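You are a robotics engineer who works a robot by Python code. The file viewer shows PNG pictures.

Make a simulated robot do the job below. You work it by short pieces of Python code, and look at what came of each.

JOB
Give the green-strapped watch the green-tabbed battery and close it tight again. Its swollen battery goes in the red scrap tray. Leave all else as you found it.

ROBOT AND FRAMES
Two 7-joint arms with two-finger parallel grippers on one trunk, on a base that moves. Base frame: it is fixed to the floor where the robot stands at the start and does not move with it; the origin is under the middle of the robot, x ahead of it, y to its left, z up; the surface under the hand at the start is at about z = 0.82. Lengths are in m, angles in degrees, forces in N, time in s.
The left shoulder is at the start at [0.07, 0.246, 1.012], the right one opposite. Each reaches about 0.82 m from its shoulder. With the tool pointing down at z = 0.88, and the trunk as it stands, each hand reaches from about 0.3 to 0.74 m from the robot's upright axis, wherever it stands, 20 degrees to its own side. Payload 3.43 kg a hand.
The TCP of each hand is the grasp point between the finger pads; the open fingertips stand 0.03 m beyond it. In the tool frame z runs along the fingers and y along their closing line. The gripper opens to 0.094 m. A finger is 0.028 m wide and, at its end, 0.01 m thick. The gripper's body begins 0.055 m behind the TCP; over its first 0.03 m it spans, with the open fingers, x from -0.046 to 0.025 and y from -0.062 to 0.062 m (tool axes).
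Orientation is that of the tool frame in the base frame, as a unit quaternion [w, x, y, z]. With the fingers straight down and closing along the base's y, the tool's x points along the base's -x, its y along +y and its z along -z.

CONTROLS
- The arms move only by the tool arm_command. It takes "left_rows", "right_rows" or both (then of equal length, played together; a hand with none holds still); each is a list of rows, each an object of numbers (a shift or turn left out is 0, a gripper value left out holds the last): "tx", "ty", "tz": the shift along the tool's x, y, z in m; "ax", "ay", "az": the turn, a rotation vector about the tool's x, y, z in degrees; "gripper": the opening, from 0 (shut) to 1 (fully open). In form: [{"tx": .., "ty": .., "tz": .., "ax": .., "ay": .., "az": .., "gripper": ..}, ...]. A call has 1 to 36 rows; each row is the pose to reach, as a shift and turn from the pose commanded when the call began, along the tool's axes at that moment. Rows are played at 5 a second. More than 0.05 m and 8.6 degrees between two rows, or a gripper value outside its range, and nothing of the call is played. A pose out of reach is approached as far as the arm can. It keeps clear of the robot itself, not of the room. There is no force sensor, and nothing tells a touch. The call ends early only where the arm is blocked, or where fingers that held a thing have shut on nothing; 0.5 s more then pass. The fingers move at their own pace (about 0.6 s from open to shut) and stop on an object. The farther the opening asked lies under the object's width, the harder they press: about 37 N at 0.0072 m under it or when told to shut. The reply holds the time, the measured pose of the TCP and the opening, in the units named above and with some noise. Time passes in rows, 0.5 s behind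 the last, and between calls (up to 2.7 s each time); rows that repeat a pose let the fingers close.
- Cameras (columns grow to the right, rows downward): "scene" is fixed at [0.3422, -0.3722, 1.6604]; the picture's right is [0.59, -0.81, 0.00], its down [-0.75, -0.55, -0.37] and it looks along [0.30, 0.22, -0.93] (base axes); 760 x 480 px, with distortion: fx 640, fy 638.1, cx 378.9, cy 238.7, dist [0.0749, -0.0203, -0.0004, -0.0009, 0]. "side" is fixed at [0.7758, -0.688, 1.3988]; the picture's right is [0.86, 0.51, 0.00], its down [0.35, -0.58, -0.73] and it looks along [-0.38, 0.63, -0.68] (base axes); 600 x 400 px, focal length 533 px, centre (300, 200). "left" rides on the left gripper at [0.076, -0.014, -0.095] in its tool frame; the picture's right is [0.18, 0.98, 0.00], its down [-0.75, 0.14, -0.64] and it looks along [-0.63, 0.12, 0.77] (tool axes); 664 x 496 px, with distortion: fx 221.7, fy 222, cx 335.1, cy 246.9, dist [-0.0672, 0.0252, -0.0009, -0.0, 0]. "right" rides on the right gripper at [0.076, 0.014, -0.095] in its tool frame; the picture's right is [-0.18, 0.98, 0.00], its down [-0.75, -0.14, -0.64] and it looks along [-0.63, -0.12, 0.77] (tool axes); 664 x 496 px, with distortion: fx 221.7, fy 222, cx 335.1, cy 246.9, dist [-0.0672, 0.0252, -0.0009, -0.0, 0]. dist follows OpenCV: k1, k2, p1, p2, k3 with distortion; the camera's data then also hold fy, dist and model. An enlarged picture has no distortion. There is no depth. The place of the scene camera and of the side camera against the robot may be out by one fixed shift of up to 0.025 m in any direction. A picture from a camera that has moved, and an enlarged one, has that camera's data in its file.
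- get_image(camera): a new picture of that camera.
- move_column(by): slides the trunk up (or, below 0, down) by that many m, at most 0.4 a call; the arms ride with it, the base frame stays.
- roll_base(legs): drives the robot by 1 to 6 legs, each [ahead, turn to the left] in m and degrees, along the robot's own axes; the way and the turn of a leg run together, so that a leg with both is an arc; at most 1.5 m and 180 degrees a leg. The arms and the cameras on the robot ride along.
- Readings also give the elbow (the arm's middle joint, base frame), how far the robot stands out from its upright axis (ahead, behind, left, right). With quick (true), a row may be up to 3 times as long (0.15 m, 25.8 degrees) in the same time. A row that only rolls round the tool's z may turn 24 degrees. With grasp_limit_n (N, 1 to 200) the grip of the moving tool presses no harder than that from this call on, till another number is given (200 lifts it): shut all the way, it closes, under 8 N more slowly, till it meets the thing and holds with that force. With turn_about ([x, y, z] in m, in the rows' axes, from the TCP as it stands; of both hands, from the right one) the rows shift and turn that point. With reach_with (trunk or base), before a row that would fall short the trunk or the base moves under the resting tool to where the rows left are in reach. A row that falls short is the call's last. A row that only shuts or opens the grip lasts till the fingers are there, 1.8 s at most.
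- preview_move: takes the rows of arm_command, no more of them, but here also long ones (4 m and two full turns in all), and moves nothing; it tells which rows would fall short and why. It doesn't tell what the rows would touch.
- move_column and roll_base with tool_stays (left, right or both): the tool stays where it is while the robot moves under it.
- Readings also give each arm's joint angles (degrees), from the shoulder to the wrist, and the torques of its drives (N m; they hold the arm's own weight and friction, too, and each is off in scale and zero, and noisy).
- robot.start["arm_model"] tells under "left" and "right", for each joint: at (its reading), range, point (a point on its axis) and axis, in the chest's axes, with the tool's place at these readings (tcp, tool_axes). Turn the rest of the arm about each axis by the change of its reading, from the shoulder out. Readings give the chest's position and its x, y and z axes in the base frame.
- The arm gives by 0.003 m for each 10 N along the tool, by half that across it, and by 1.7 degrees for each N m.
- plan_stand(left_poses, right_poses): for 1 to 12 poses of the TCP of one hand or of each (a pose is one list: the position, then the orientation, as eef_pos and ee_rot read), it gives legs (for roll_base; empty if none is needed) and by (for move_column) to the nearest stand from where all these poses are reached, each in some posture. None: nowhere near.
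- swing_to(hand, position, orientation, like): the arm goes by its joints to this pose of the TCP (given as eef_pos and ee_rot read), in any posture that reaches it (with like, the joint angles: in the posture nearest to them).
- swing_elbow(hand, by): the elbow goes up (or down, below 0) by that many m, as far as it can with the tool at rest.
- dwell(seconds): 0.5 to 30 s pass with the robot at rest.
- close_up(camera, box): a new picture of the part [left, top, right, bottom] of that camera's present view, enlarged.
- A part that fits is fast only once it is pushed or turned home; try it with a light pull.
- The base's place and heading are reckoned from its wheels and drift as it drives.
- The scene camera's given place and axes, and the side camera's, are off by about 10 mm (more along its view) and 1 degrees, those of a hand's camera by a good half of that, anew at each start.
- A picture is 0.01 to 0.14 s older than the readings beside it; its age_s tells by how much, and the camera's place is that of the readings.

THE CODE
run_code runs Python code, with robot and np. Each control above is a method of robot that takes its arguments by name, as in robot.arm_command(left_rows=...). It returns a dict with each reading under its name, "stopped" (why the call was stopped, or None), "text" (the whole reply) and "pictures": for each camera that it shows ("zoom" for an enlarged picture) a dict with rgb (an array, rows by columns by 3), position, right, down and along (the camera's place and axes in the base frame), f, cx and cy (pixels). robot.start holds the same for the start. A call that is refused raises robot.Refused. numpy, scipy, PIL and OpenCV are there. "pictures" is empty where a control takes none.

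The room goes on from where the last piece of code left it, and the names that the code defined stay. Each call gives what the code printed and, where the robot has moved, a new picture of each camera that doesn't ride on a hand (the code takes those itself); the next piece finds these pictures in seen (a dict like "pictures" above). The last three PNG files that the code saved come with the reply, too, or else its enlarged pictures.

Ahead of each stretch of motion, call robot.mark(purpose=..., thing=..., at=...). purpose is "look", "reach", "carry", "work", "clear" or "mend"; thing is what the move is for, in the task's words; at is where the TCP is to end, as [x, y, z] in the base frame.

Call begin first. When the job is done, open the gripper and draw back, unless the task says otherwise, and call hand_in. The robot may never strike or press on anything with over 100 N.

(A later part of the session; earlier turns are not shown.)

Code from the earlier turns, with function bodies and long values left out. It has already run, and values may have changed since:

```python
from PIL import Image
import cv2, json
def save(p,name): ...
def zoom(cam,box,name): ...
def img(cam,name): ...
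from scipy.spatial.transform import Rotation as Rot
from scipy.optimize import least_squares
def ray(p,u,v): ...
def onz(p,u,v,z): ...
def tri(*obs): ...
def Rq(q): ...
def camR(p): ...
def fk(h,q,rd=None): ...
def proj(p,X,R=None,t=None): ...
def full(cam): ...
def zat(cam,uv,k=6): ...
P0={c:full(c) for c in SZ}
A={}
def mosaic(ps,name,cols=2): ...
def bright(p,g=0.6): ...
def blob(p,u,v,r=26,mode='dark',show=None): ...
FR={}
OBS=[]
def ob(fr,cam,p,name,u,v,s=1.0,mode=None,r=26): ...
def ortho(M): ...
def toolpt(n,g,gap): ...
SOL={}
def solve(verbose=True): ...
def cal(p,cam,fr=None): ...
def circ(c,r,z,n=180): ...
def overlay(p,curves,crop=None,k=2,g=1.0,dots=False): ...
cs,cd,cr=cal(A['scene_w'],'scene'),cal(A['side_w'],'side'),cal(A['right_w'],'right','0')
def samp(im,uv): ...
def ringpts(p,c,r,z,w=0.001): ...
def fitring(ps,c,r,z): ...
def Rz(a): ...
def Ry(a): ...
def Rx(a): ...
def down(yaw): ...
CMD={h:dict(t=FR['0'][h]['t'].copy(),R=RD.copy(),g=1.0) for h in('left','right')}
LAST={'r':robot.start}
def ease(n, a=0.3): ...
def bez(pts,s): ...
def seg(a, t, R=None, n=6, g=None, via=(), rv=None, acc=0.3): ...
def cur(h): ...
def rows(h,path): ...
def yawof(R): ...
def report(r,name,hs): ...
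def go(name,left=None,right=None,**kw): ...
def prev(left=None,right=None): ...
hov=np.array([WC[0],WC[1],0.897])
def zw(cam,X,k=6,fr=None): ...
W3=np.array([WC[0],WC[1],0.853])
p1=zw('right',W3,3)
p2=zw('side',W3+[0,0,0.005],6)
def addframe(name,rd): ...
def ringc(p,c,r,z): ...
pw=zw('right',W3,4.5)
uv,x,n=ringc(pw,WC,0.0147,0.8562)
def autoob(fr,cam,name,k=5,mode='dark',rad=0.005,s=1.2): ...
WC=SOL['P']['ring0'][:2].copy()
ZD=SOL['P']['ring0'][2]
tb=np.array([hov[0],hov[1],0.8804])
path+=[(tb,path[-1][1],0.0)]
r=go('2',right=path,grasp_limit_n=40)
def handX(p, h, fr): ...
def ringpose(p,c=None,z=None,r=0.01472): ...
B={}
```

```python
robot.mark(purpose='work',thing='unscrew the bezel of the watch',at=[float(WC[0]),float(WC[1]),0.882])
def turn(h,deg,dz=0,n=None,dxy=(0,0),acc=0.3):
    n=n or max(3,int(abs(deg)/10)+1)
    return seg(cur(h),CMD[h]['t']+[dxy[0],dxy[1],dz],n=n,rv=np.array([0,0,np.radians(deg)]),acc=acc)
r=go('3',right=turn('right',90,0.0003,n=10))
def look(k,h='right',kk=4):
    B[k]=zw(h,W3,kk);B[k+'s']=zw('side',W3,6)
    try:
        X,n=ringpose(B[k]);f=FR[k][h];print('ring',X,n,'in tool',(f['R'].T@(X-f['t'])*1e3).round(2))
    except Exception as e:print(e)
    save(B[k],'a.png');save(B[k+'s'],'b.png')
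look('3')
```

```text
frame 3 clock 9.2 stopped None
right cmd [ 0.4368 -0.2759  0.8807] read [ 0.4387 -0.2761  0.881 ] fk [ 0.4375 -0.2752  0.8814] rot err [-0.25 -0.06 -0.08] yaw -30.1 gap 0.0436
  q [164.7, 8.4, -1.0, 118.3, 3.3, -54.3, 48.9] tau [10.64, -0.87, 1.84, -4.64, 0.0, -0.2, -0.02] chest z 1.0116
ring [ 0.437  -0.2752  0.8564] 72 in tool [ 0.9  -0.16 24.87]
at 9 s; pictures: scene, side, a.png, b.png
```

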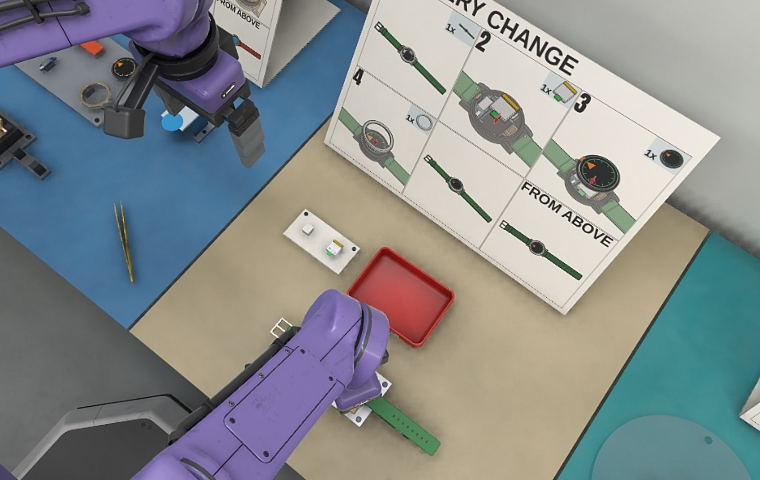

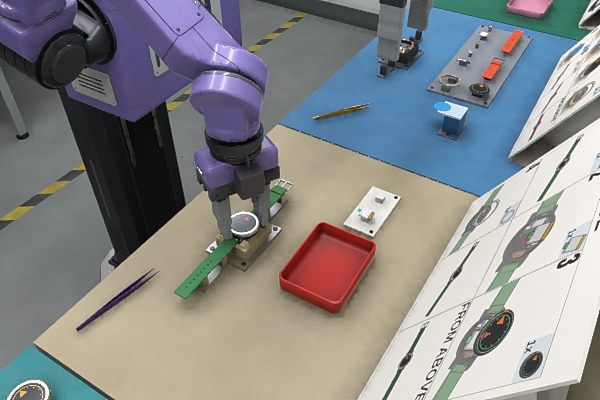

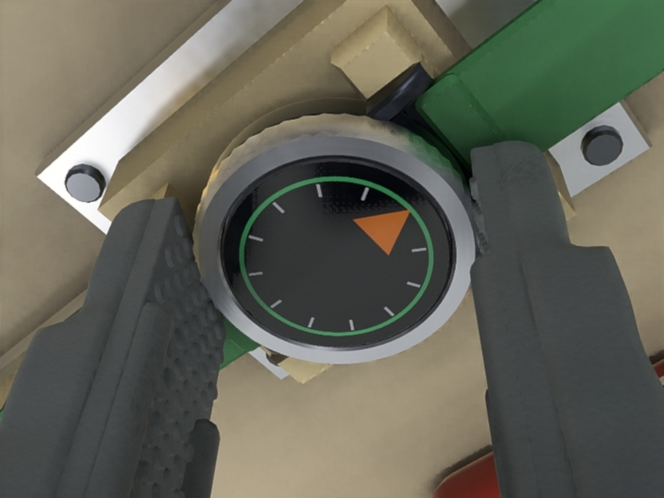

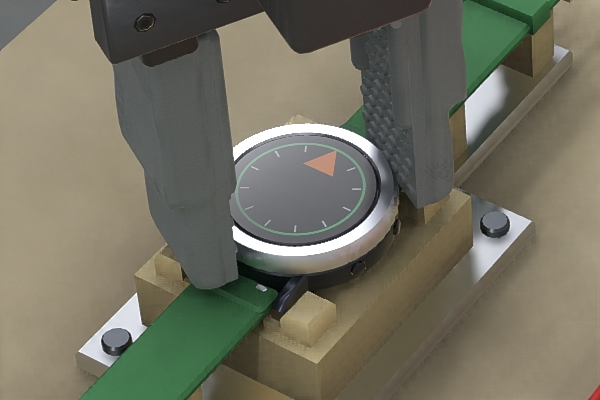

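```python
def edgepts(p,c,r,z,w=0.0008,sign=1,n=120,minc=20,arange=None):
    g=cv2.GaussianBlur(p['rgb'].astype(np.float32).mean(2),(0,0),0.6);out=[]
    for a in (np.linspace(0,2*np.pi,n,endpoint=False) if arange is None else np.radians(arange)):
        rr=np.linspace(r-w,r+w,61);X=np.stack([c[0]+rr*np.cos(a),c[1]+rr*np.sin(a),np.full(61,z)],1);uv=proj(p,X);s=samp(g,uv)
        d=sign*np.gradient(s);i=d.argmax()
        if i<5 or i>55 or s.max()-s.min()<minc:continue
        d=np.clip(d-0.5*d.max(),0,None);d[:max(0,i-12)]=0;d[i+13:]=0
        out.append((uv*d[:,None]).sum(0)/d.sum())
    return np.array(out)
def circfit(p,c,r,z,**kw):
    for it in range(2):
        P=edgepts(p,c,r,z,**kw);X=np.array([onz(p,*q,z) for q in P])
        s=least_squares(lambda x:np.hypot(*(X[:,:2]-x[:2]).T)-x[2],[c[0],c[1],r],x_scale=1e-3,loss='cauchy',f_scale=0.6e-4);c=s.x[:2];r=s.x[2]
    return s.x
def bezrise(p):
    uv,x,n=ringc(p,WC,0.01472,ZD);b=circfit(p,x[:2],0.0184,ZD)
    v=np.array([x[0],x[1],ZD])-p['position'];hd=v[:2]/np.linalg.norm(v[:2]);tn=-v[2]/np.linalg.norm(v[:2])
    d=b[:2]-x[:2]
    print('dial off',((x[:2]-WC)*1e3).round(2),'r',(x[2]*1e3).round(2),'as rise',round((x[:2]-WC)@hd*tn*1e3,2),'| bezel r',(b[2]*1e3).round(2),'above dial',round(d@hd*tn*1e3,2),'lateral',round((d[0]*hd[1]-d[1]*hd[0])*1e3,2))
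for p in (cal(A['side_w'],'side'),B['3s'],B['2'],B['3']):bezrise(p)
mosaic([overlay(B['2'],[],(170,90,500,380),2),overlay(B['3'],[],(170,90,500,380),2),overlay(cal(A['side_w'],'side'),[],(150,20,450,280),2),overlay(B['3s'],[],(150,100,450,360),2)],'a.png')
```

```text
dial off [-0.03  0.08] r 14.72 as rise 0.08 | bezel r 18.48 above dial -0.2 lateral -0.01
dial off [-0.19  0.6 ] r 14.67 as rise 0.59 | bezel r 18.51 above dial 0.01 lateral 0.04
dial off [-0.42  0.74] r 14.7 as rise -0.35 | bezel r 18.47 above dial -0.27 lateral -0.05
dial off [0.09 0.56] r 14.73 as rise -0.44 | bezel r 18.55 above dial -0.01 lateral -0.07
at 9 s; pictures: a.png
```

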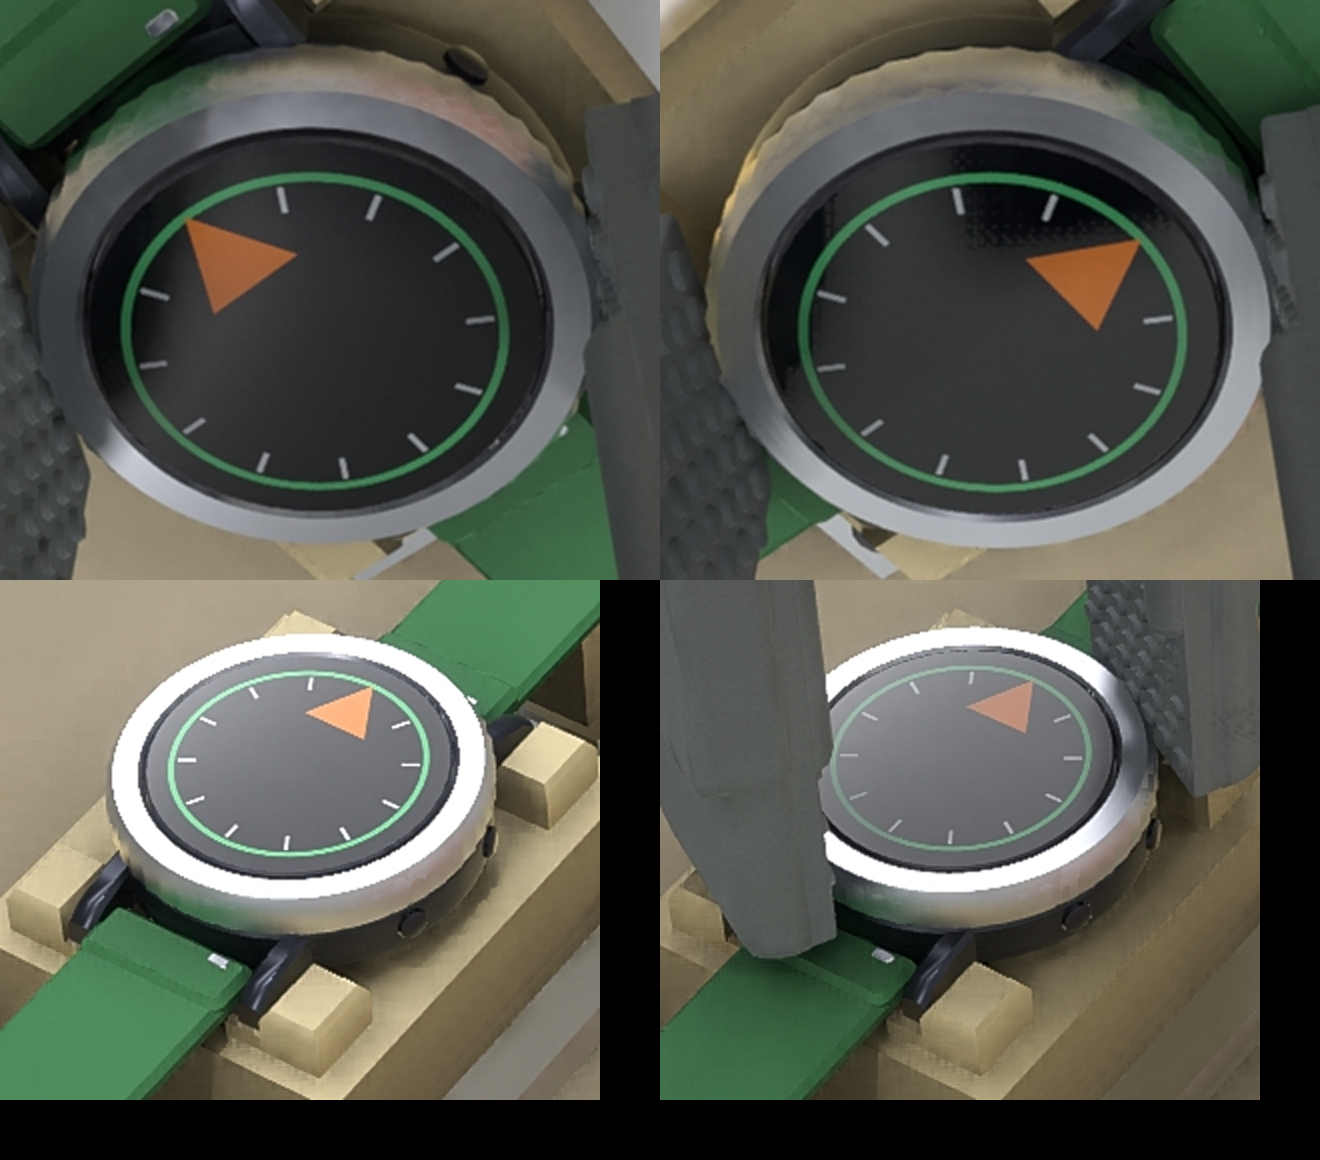

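```python
def rows(h,path):
    t0,R0_,g0=cur(h);out=[];gl=g0;al=np.zeros(3)
    for t,R,g in path:
        d=R0_.T@(t-t0);a=np.degrees(Rot.from_matrix(R0_.T@R).as_rotvec());na=np.linalg.norm(a)
        if na>1e-6:
            a=min([a*(1+k*360/na) for k in(-2,-1,0,1)],key=lambda b:np.linalg.norm(b-al))
        al=a
        r=dict(tx=float(d[0]),ty=float(d[1]),tz=float(d[2]),ax=float(a[0]),ay=float(a[1]),az=float(a[2]))
        if abs(g-gl)>1e-9:r['gripper']=float(np.clip(g,0,1));gl=g
        out.append(r)
    return out
path=turn('right',200,0.0008,n=16,acc=0.2)
pr=prev(right=path)
if 'every row' in pr['text']:
    r=go('4',right=path);look('4');bezrise(B['4']);bezrise(B['4s'])
```

```text
every row is in reach
frame 4 clock 12.8 stopped None
right cmd [ 0.4368 -0.2759  0.8815] read [ 0.437  -0.277   0.8828] fk [ 0.4366 -0.2757  0.8816] rot err [-0.    0.19 -0.13] yaw 169.9 gap 0.0436
  q [149.9, 55.7, 31.7, 118.2, -39.0, -88.3, -101.4] tau [10.67, -4.85, 7.6, -3.2, -0.32, -0.03, -0.02] chest z 1.0121
ring [ 0.4375 -0.2761  0.8566] 63 in tool [ 0.86 -0.09 25.26]
dial off [ 0.32 -0.23] r 14.76 as rise -0.54 | bezel r 18.66 above dial 0.34 lateral -0.0
dial off [ 0.28 -0.09] r 14.74 as rise -0.24 | bezel r 18.09 above dial -0.1 lateral 0.08
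at 13 s; pictures: scene, side, a.png, b.png
```

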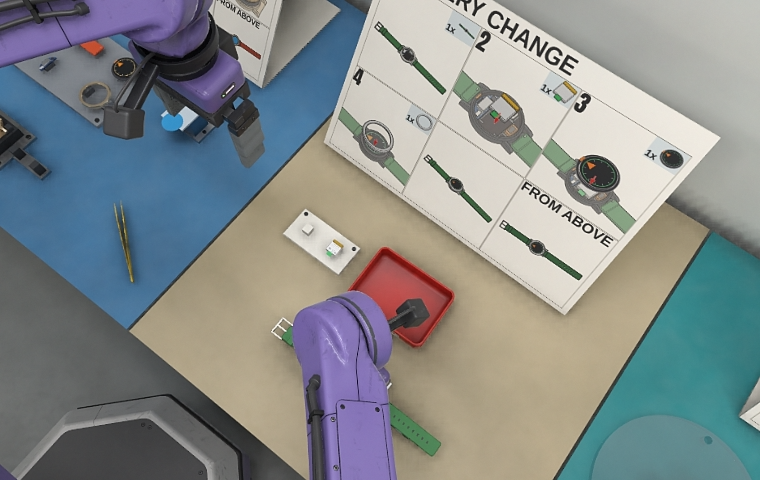

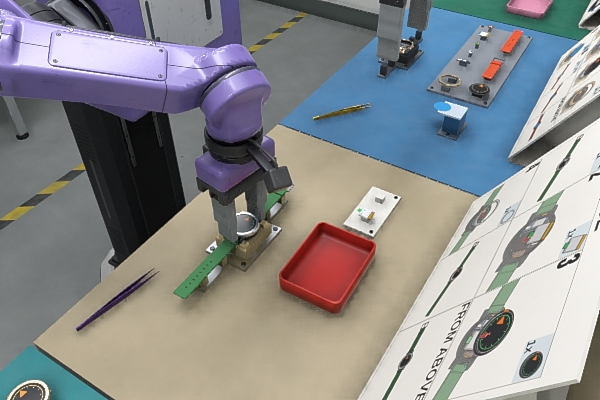

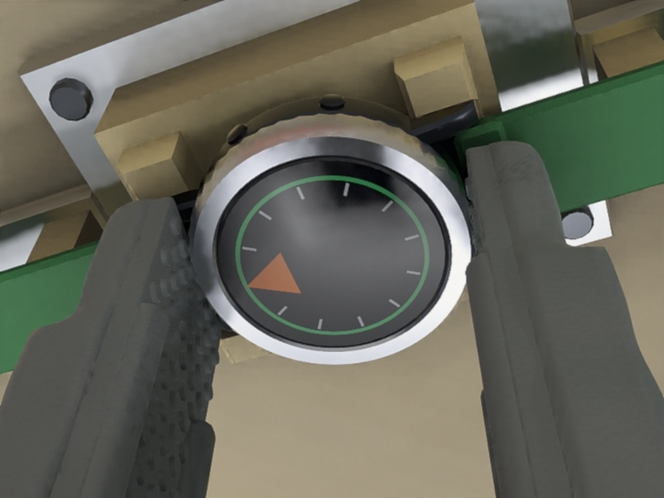

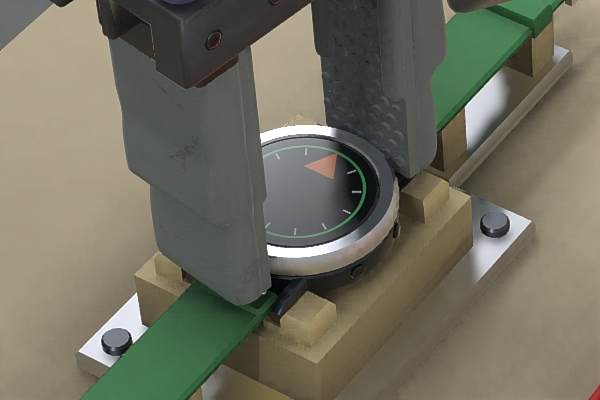

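```python
path=turn('right',72,0.0014,n=7)
pr=prev(right=path)
if 'every row' in pr['text']:
    r=go('5',right=path);look('5');bezrise(B['5'])
```

```text
every row is in reach
frame 5 clock 14.9 stopped None
right cmd [ 0.4368 -0.2759  0.8829] read [ 0.4356 -0.2755  0.8832] fk [ 0.4371 -0.2762  0.8842] rot err [ 0.15 -0.13  0.04] yaw -118.0 gap 0.0436
  q [138.8, 63.2, 46.1, 118.3, -41.6, -98.4, -166.2] tau [10.74, -5.13, 7.8, -3.07, -0.15, -0.05, -0.01] chest z 1.0118
ring [ 0.437  -0.2752  0.8583] 72 in tool [ 0.76 -0.18 25.65]
dial off [-0.85 -0.43] r 14.98 as rise 1.26 | bezel r 18.5 above dial -0.12 lateral -0.06
at 15 s; pictures: scene, side, a.png, b.png
```

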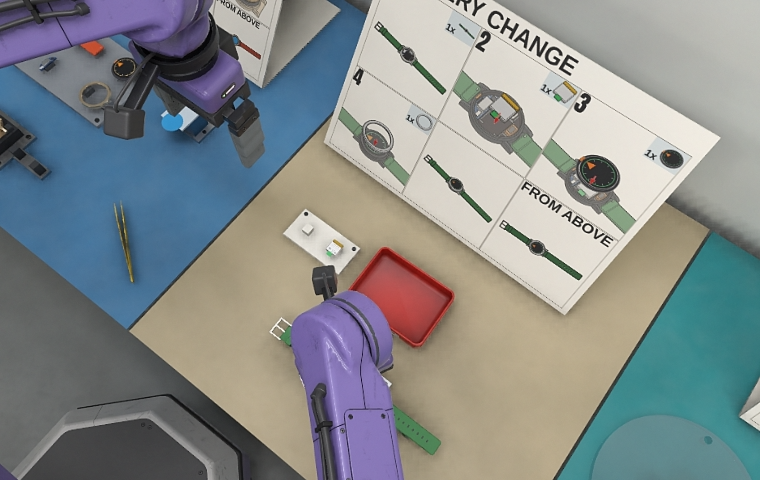

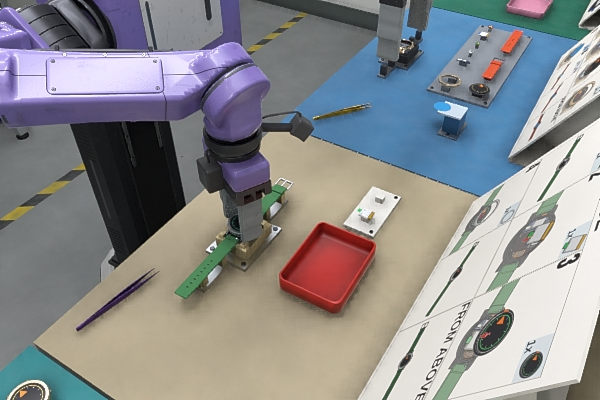

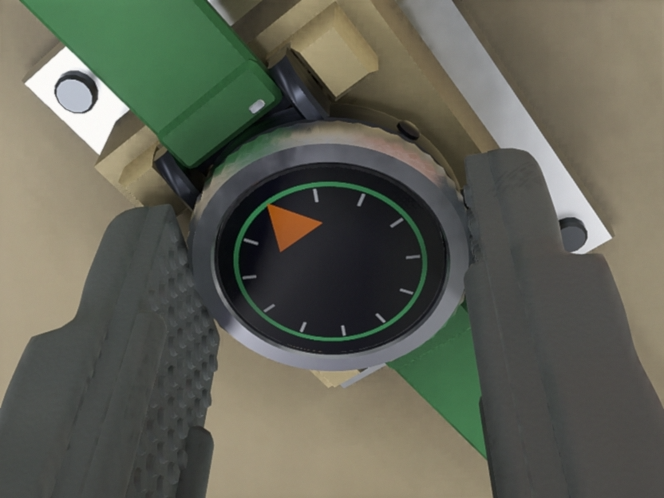

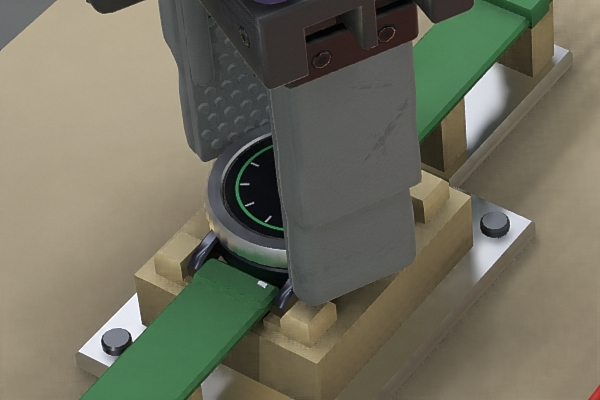

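```python
t1=np.array([hov[0],hov[1],0.8812])
a=cur('right')
path=[(a[0]+(t1-a[0])*0.6,a[1],0.0),(t1,a[1],0.0),(t1,a[1],0.056/0.094)]
path+=seg(path[-1],t1,n=21,rv=np.array([0,0,np.radians(-372)]),acc=0.2)
pr=prev(right=path)
if 'every row' in pr['text']:
    r=go('6',right=path);look('6');bezrise(B['6'])
```

```text
every row is in reach
frame 6 clock 20.3 stopped None
right cmd [ 0.4368 -0.2759  0.8812] read [ 0.438  -0.2759  0.8812] fk [ 0.4376 -0.2763  0.8811] rot err [0.22 0.02 0.03] yaw -130.0 gap 0.0556
  q [162.1, -13.3, -11.7, 118.2, 37.1, -56.7, 122.7] tau [10.66, 0.38, -1.88, -5.85, -0.07, 0.07, 0.1] chest z 1.0119
ring [ 0.4374 -0.2751  0.8564] 59 in tool [ 0.6  -0.87 24.71]
dial off [0.38 0.66] r 14.74 as rise -0.98 | bezel r 18.66 above dial 0.57 lateral -0.03
at 20 s; pictures: scene, side, a.png, b.png
```

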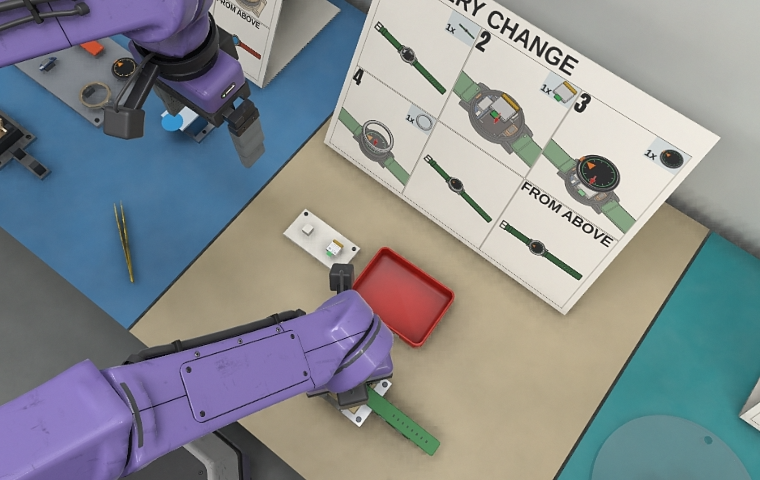

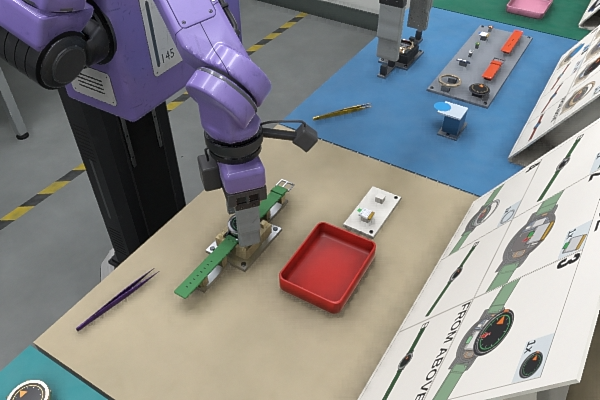

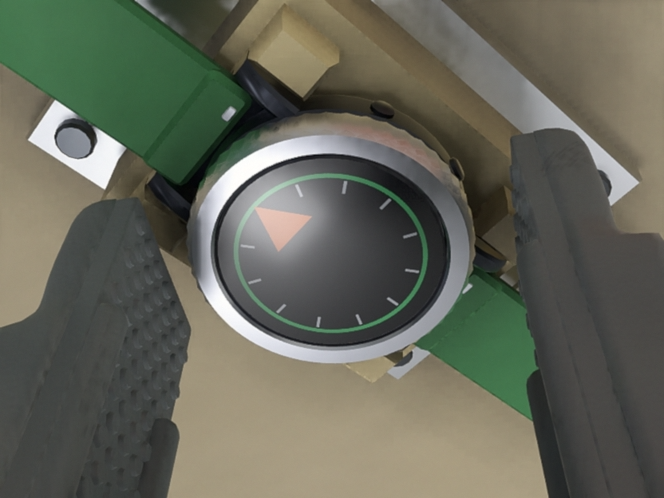

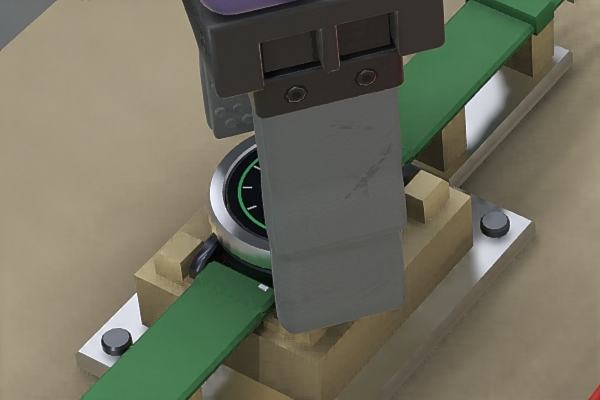

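```python
a=cur('right');t1=a[0]+a[1]@np.array([0.0004,-0.0004,0])
path=[(t1,a[1],0.05/0.094),(t1,a[1],0.0)]
path+=seg(path[-1],t1+[0,0,0.0014],n=15,rv=np.array([0,0,np.radians(200)]),acc=0.2)
r=go('7',right=path);look('7');bezrise(B['7'])
```

```text
frame 7 clock 24.7 stopped None
right cmd [ 0.4368 -0.2753  0.8826] read [ 0.4381 -0.2762  0.8831] fk [ 0.4379 -0.2764  0.8831] rot err [-0.19  0.2   0.04] yaw 70.0 gap 0.0438
  q [160.9, 37.5, 14.6, 117.9, -28.2, -70.7, -18.2] tau [11.59, -3.8, 5.29, -4.9, -0.27, 0.18, -0.03] chest z 1.0119
ring [ 0.4382 -0.2765  0.8579] 72 in tool [-0.09 -0.31 25.15]
dial off [1.88 0.26] r 14.93 as rise 1.76 | bezel r 18.53 above dial 0.16 lateral -0.2
at 25 s; pictures: scene, side, a.png, b.png
```

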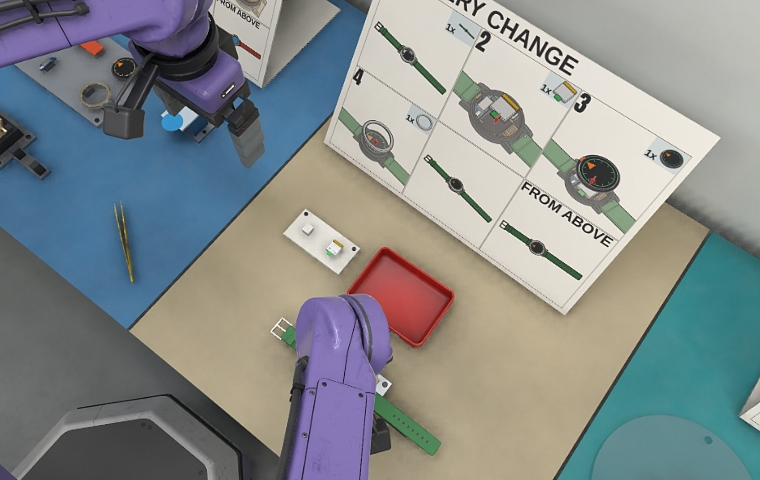

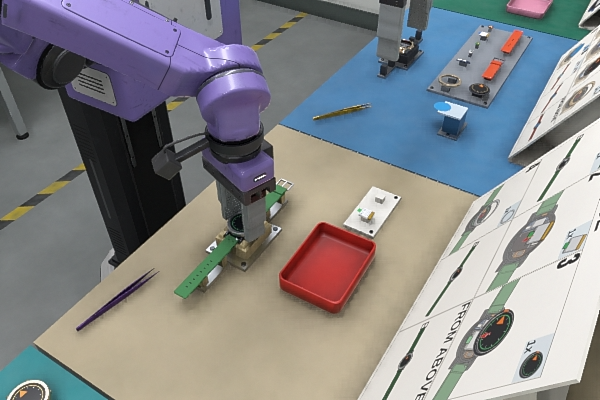

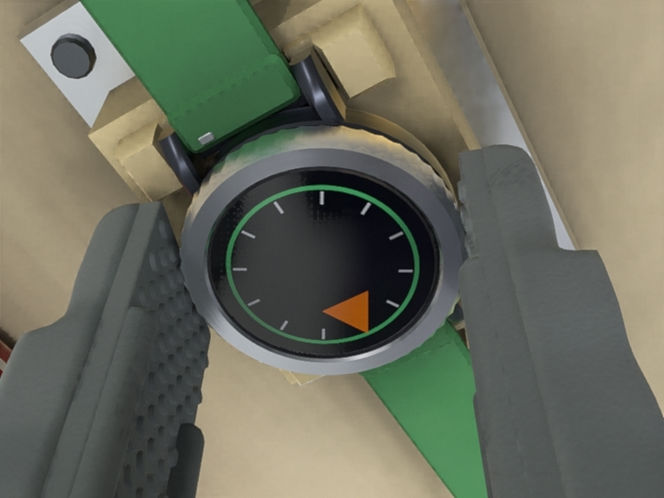

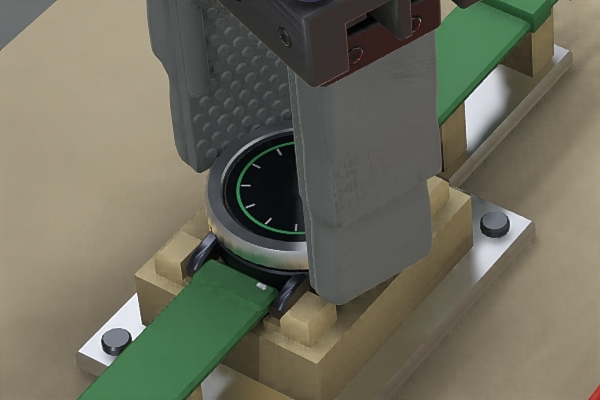

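```python
path=turn('right',172,0.0,n=13,acc=0.22,dxy=(-0.0002,-0.0002))
r=go('8',right=path);look('8')
```

```text
frame 8 clock 27.7 stopped None
right cmd [ 0.4366 -0.2755  0.8826] read [ 0.4379 -0.2759  0.8829] fk [ 0.4374 -0.2755  0.8827] rot err [-0.23 -0.13 -0.04] yaw -118.0 gap 0.0438
  q [138.5, 62.8, 46.2, 118.3, -41.8, -98.4, -165.8] tau [10.68, -4.22, 7.78, -2.48, -0.1, -0.01, 0.01] chest z 1.0115
ring [ 0.4375 -0.2756  0.8568] 72 in tool [ 0.03 -0.14 25.97]
at 28 s; pictures: scene, side, a.png, b.png
```

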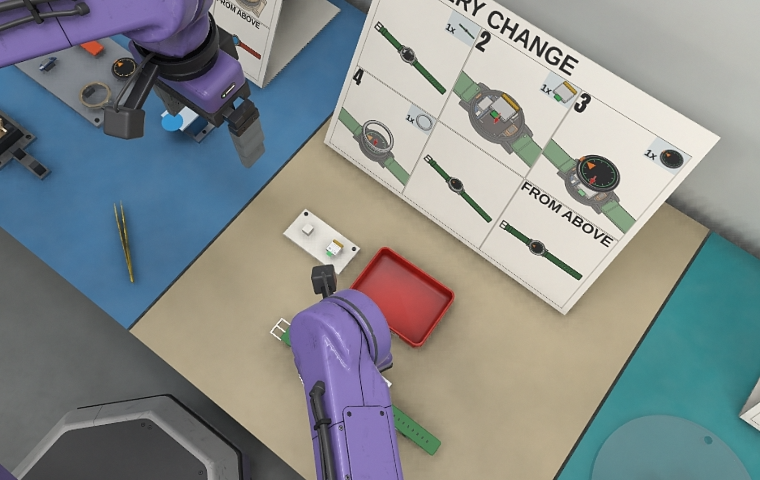

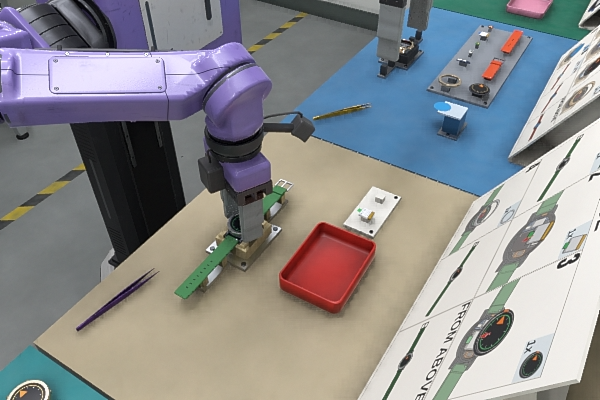

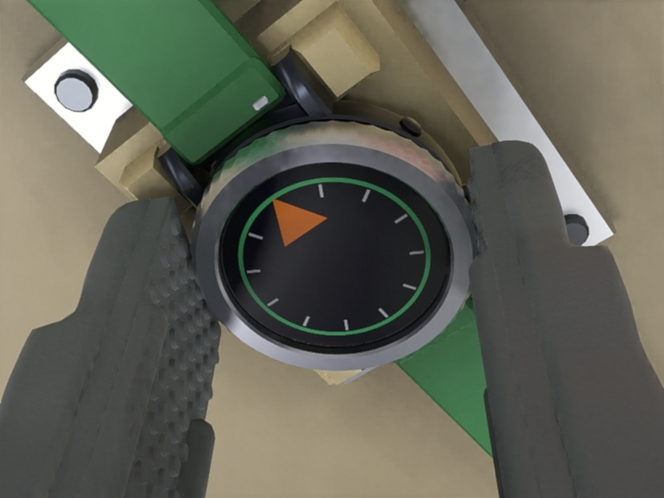

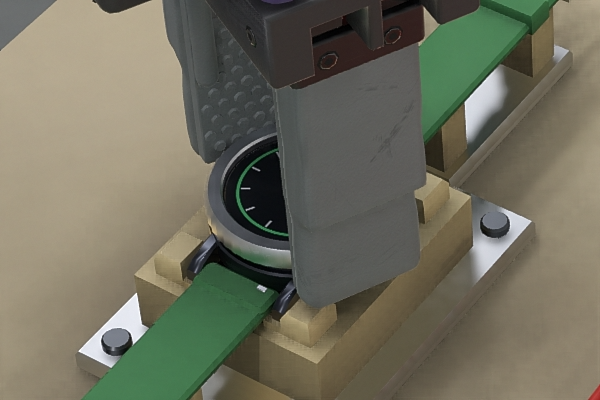

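```python
robot.mark(purpose='carry',thing='bezel, off the watch and onto the mat',at=[0.50,-0.43,0.851])
path=seg(cur('right'),CMD['right']['t']+[0,0,0.003],n=3)
r=go('9',right=path);look('9')
```

```text
frame 9 clock 28.7 stopped None
right cmd [ 0.4366 -0.2755  0.8856] read [ 0.4365 -0.2754  0.8853] fk [ 0.4371 -0.2757  0.8854] rot err [-0.27 -0.06 -0.13] yaw -118.1 gap 0.0438
  q [138.9, 62.7, 46.2, 118.2, -41.2, -98.9, -165.6] tau [11.55, -5.27, 7.85, -1.93, 0.03, -0.04, 0.11] chest z 1.0115
ring [ 0.4371 -0.2758  0.8564] 72 in tool [-0.01  0.1  29.05]
at 29 s; pictures: scene, side, a.png, b.png
```

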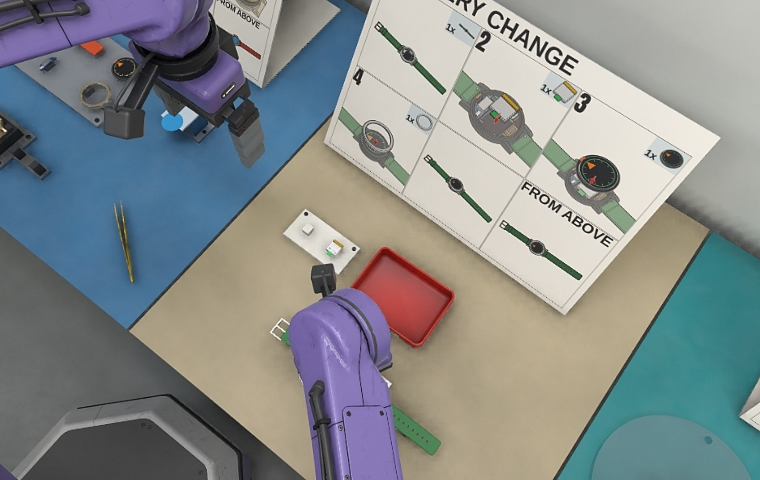

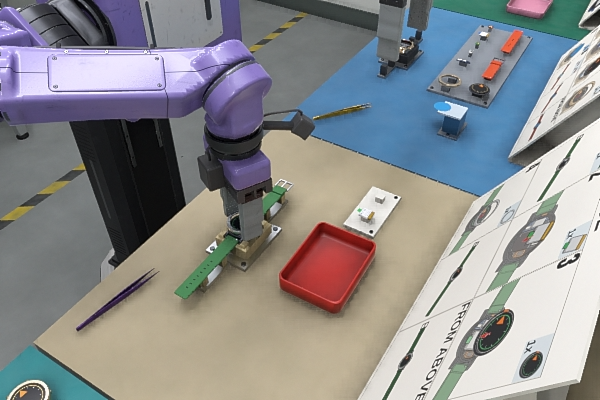

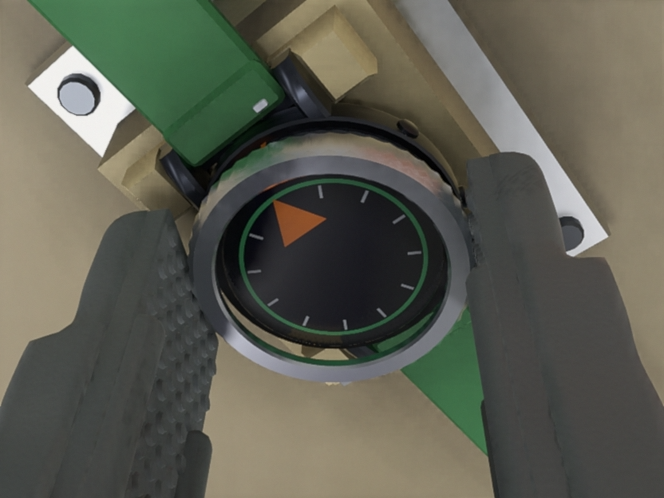

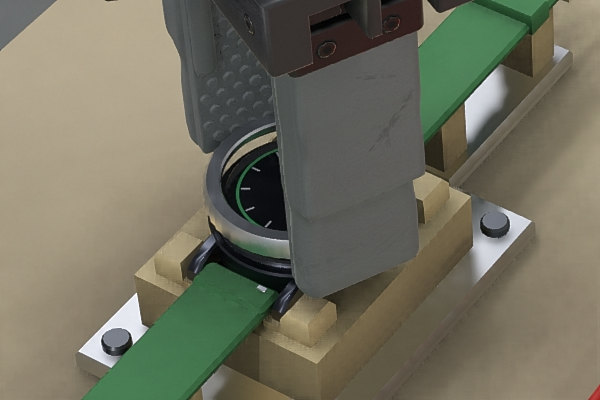

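```python
def circ3(c,R,r,dz=0,n=120):
    a=np.linspace(0,2*np.pi,n);return c+np.stack([r*np.cos(a),r*np.sin(a),np.full(n,dz)],1)@R.T
def fitcirc3(ps_pts,r,c0,w0=(0,0),fitr=False):
    rays=[(p['position'],np.array([ray(p,*q)[1] for q in P])) for p,P in ps_pts]
    def f(x):
        n=Rot.from_rotvec([x[3],x[4],0]).apply([0,0,1]);c=x[:3];out=[]
        for o,d in rays:
            X=o+d*(((c-o)@n)/(d@n))[:,None];out.append(np.linalg.norm(X-c,axis=1)-(x[5] if fitr else r))
        return np.concatenate(out+[[(x[5]-r)*1e-3]])
    s=least_squares(f,[*c0,*w0,r],x_scale=[1e-3]*3+[0.03]*2+[1e-3],loss='soft_l1',f_scale=1e-4)
    return s.x,np.std(s.fun)
p=zw('right',W3+[0,0,0.005],4.5);B['9b']=p
f=FR['9']['right'];c0=f['t']+f['R']@np.array([0,0,0.0241])
Image.fromarray(overlay(p,[circ3(c0,np.eye(3),0.01848),circ3(c0,np.eye(3),0.0215)],(130,70,530,420),3,g=0.7,dots=True)).save('a.png')
c=cal(P0['side'],'side')
for n,uv in dict(twz1=(77,329),twz2=(157,271),strap=(180,294),matcorner=(35,343),mat2=(115,400),cardR=(357,400),tray1=(279,284),tray2=(336,312),tray3=(375,243),tray4=(321,223)).items():print(n,onz(c,*uv,0.82))
c2=cal(P0['scene'],'scene')
for n,uv in dict(cardR=(565,315),cardL=(325,143),tray=(401,298)).items():print(n,onz(c2,*uv,0.82))
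```

```text
twz1 [ 0.3441 -0.5018  0.82  ]
twz2 [ 0.3665 -0.3819  0.82  ]
strap [ 0.4184 -0.3959  0.82  ]
matcorner [ 0.3158 -0.5414  0.82  ]
mat2 [ 0.4508 -0.5448  0.82  ]
cardR [ 0.6809 -0.4084  0.82  ]
tray1 [ 0.5207 -0.3162  0.82  ]
tray2 [ 0.6065 -0.317   0.82  ]
tray3 [ 0.5993 -0.184   0.82  ]
tray4 [ 0.5135 -0.1882  0.82  ]
cardR [ 0.6827 -0.4541  0.82  ]
cardL [ 0.6966 -0.0338  0.82  ]
tray [ 0.5698 -0.2644  0.82  ]
at 29 s; pictures: a.png
```

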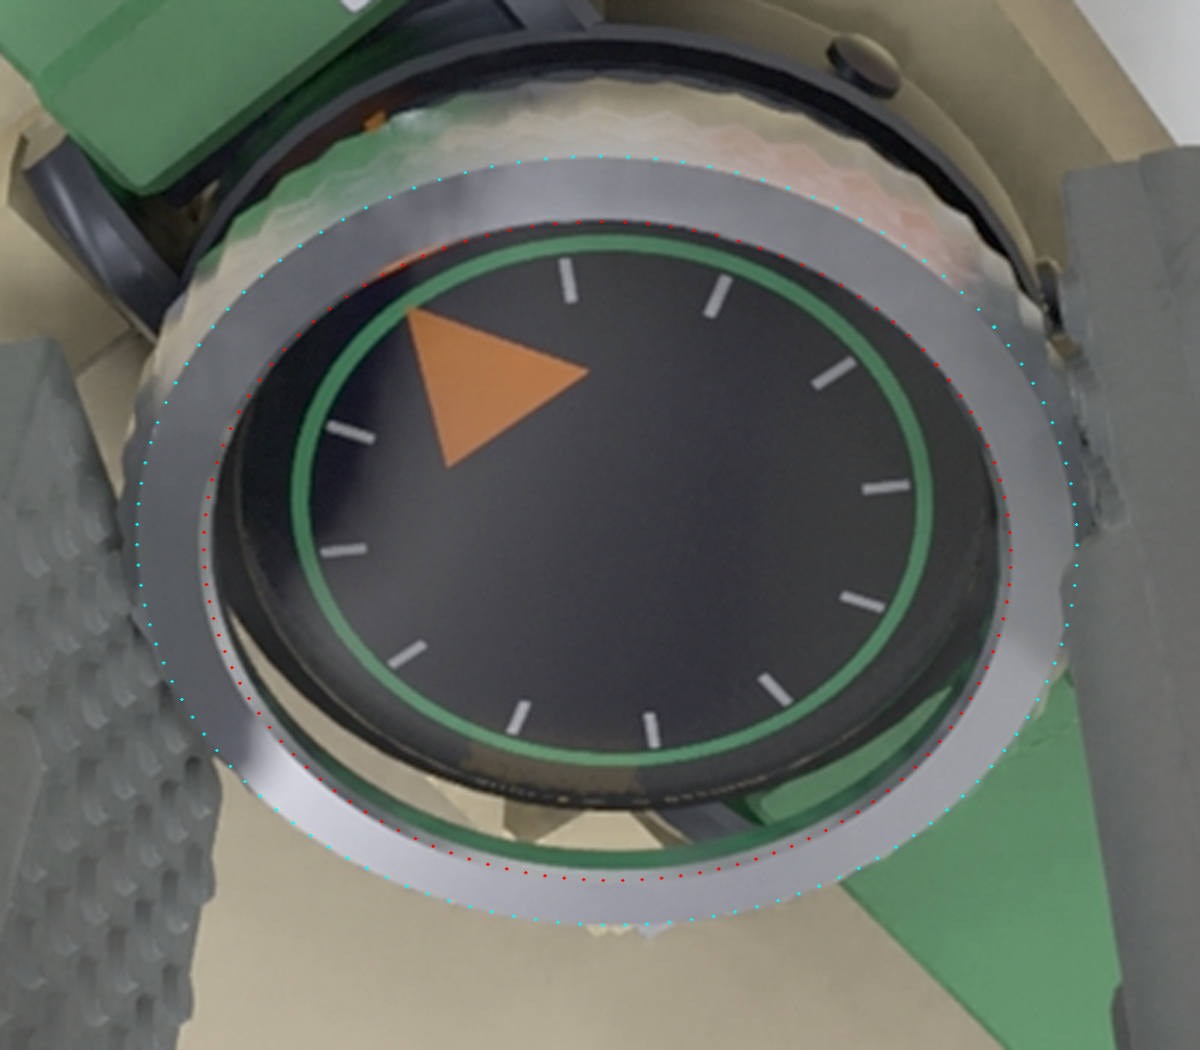

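```python
sb,db,rb,lb=cal(A['scene_b'],'scene'),cal(A['side_b'],'side'),cal(A['right_b'],'right','0'),cal(A['left_b'],'left','0')
cs,cd,cr=cal(A['scene_w'],'scene'),cal(A['side_w'],'side'),cal(A['right_w'],'right','0')
def zat_xy(p,u,v,xy):
    o,d=ray(p,u,v);s=((xy-o[:2])@d[:2])/(d[:2]@d[:2]);return (o+s*d)
X,e=tri((sb,610,284),(db,303,346),(rb,78,341),(lb,151,316));print('plate FR top',X,e,'bottom',zat_xy(db,303,364,X[:2]),zat_xy(rb,61,333,X[:2]))
X,e=tri((sb,477,438),(db,119,273),(rb,148,199),(lb,131,110));print('plate NR top',X,e,'bottom',zat_xy(db,118,288,X[:2]),zat_xy(rb,135,186,X[:2]))
X,e=tri((cs,608,244),(cd,311,388),(cr,48,430));print('holder FR top',X,e)
X,e=tri((cs,441,467),(cd,75,274),(cr,87,123));print('holder NR top',X,e,zat_xy(cd,78,289,X[:2]),zat_xy(cr,75,113,X[:2]))
mosaic([overlay(db,[],(250,290,360,390),5),overlay(cd,[],(50,230,160,330),5),overlay(rb,[],(100,150,210,250),5),overlay(cr,[],(40,80,150,180),5)],'a.png')
```

```text
plate FR top [ 0.5932 -0.1777  0.8246] [0.0008, 0.0003, 0.0006, 0.0002] bottom [ 0.594  -0.1774  0.8187] [ 0.5939 -0.1785  0.8199]
plate NR top [ 0.5445 -0.1768  0.824 ] [0.0005, 0.0007, 0.0002, 0.0003] bottom [ 0.544  -0.1771  0.8183] [ 0.5443 -0.1766  0.819 ]
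holder FR top [ 0.4696 -0.3217  0.8246] [0.0004, 0.0002, 0.0003]
holder NR top [ 0.4027 -0.321   0.8242] [0.0002, 0.0003, 0.0003] [ 0.4025 -0.3211  0.8188] [ 0.4025 -0.3208  0.818 ]
at 29 s; pictures: a.png
```

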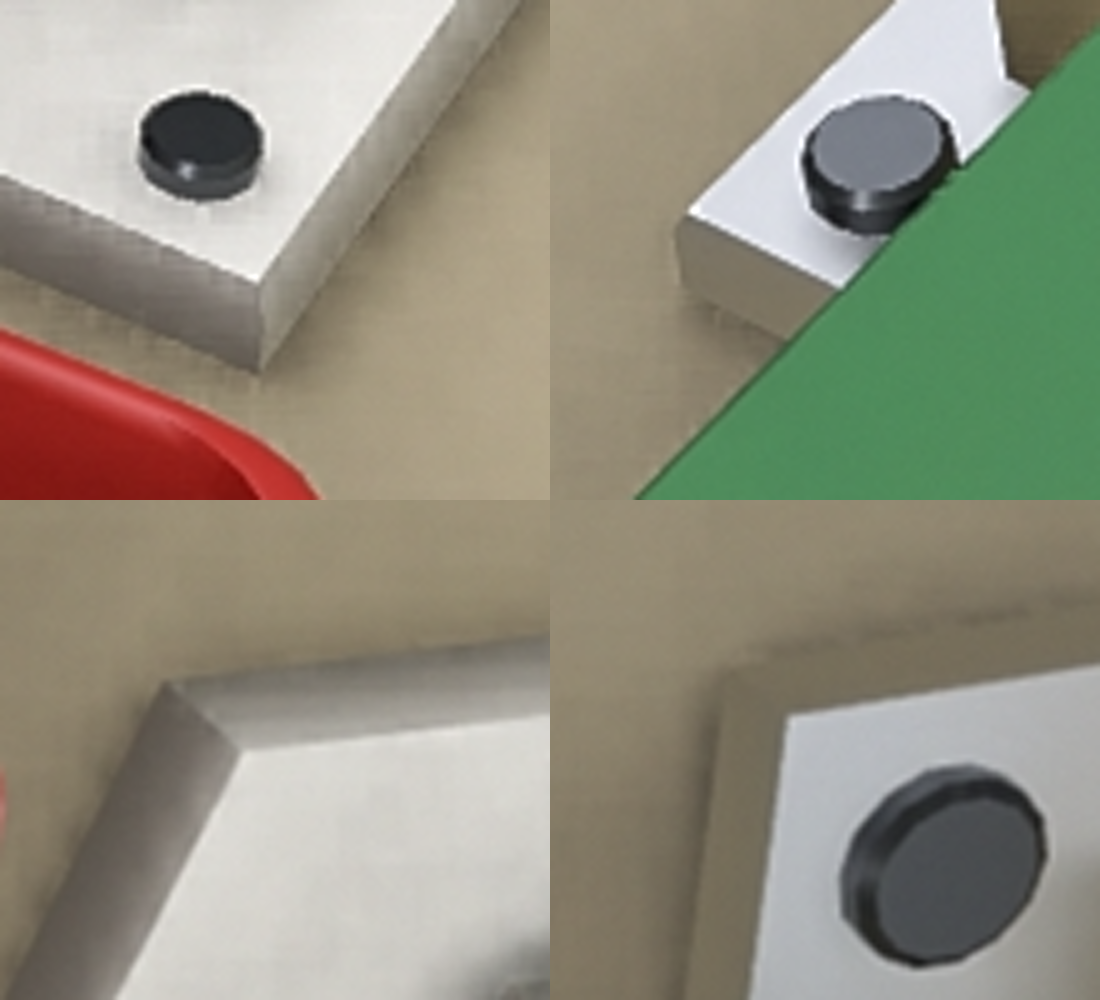

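```python
BZ=np.array([0.49,-0.47,0.8484])
robot.mark(purpose='carry',thing='bezel, off the watch and onto the mat',at=BZ.tolist())
a=cur('right')
path=seg(a,BZ+[0,0,0.003],n=14,rv=np.array([0,0,np.radians(-50)]),via=[a[0]+[0,0,0.07],BZ+[0,0,0.11]],acc=0.35)
pr=prev(right=path)
if 'every row' in pr['text']:
    r=go('10',right=path)
    B['10c']=zw('scene',W3,6);B['10s']=zw('side',W3,6);B['10b']=zw('side',BZ-[0,0,0.025],6)
    Image.fromarray(overlay(B['10c'],[],(230,100,530,380),3,g=0.7)).save('a.png');Image.fromarray(overlay(B['10s'],[],(160,80,440,320),4,g=0.7)).save('b.png');save(B['10b'],'c.png')
```

```text
every row is in reach
frame 10 clock 31.9 stopped None
right cmd [ 0.49   -0.47    0.8514] read [ 0.49   -0.4696  0.8534] fk [ 0.4906 -0.4696  0.8527] rot err [-0.18  0.12  0.26] yaw -167.7 gap 0.0438
  q [139.5, 71.0, 34.8, 92.1, -45.5, -99.3, -148.9] tau [11.95, -7.94, 8.13, -1.49, -0.17, 0.11, 0.09] chest z 1.0117
at 32 s; pictures: scene, side, a.png, b.png, c.png
```

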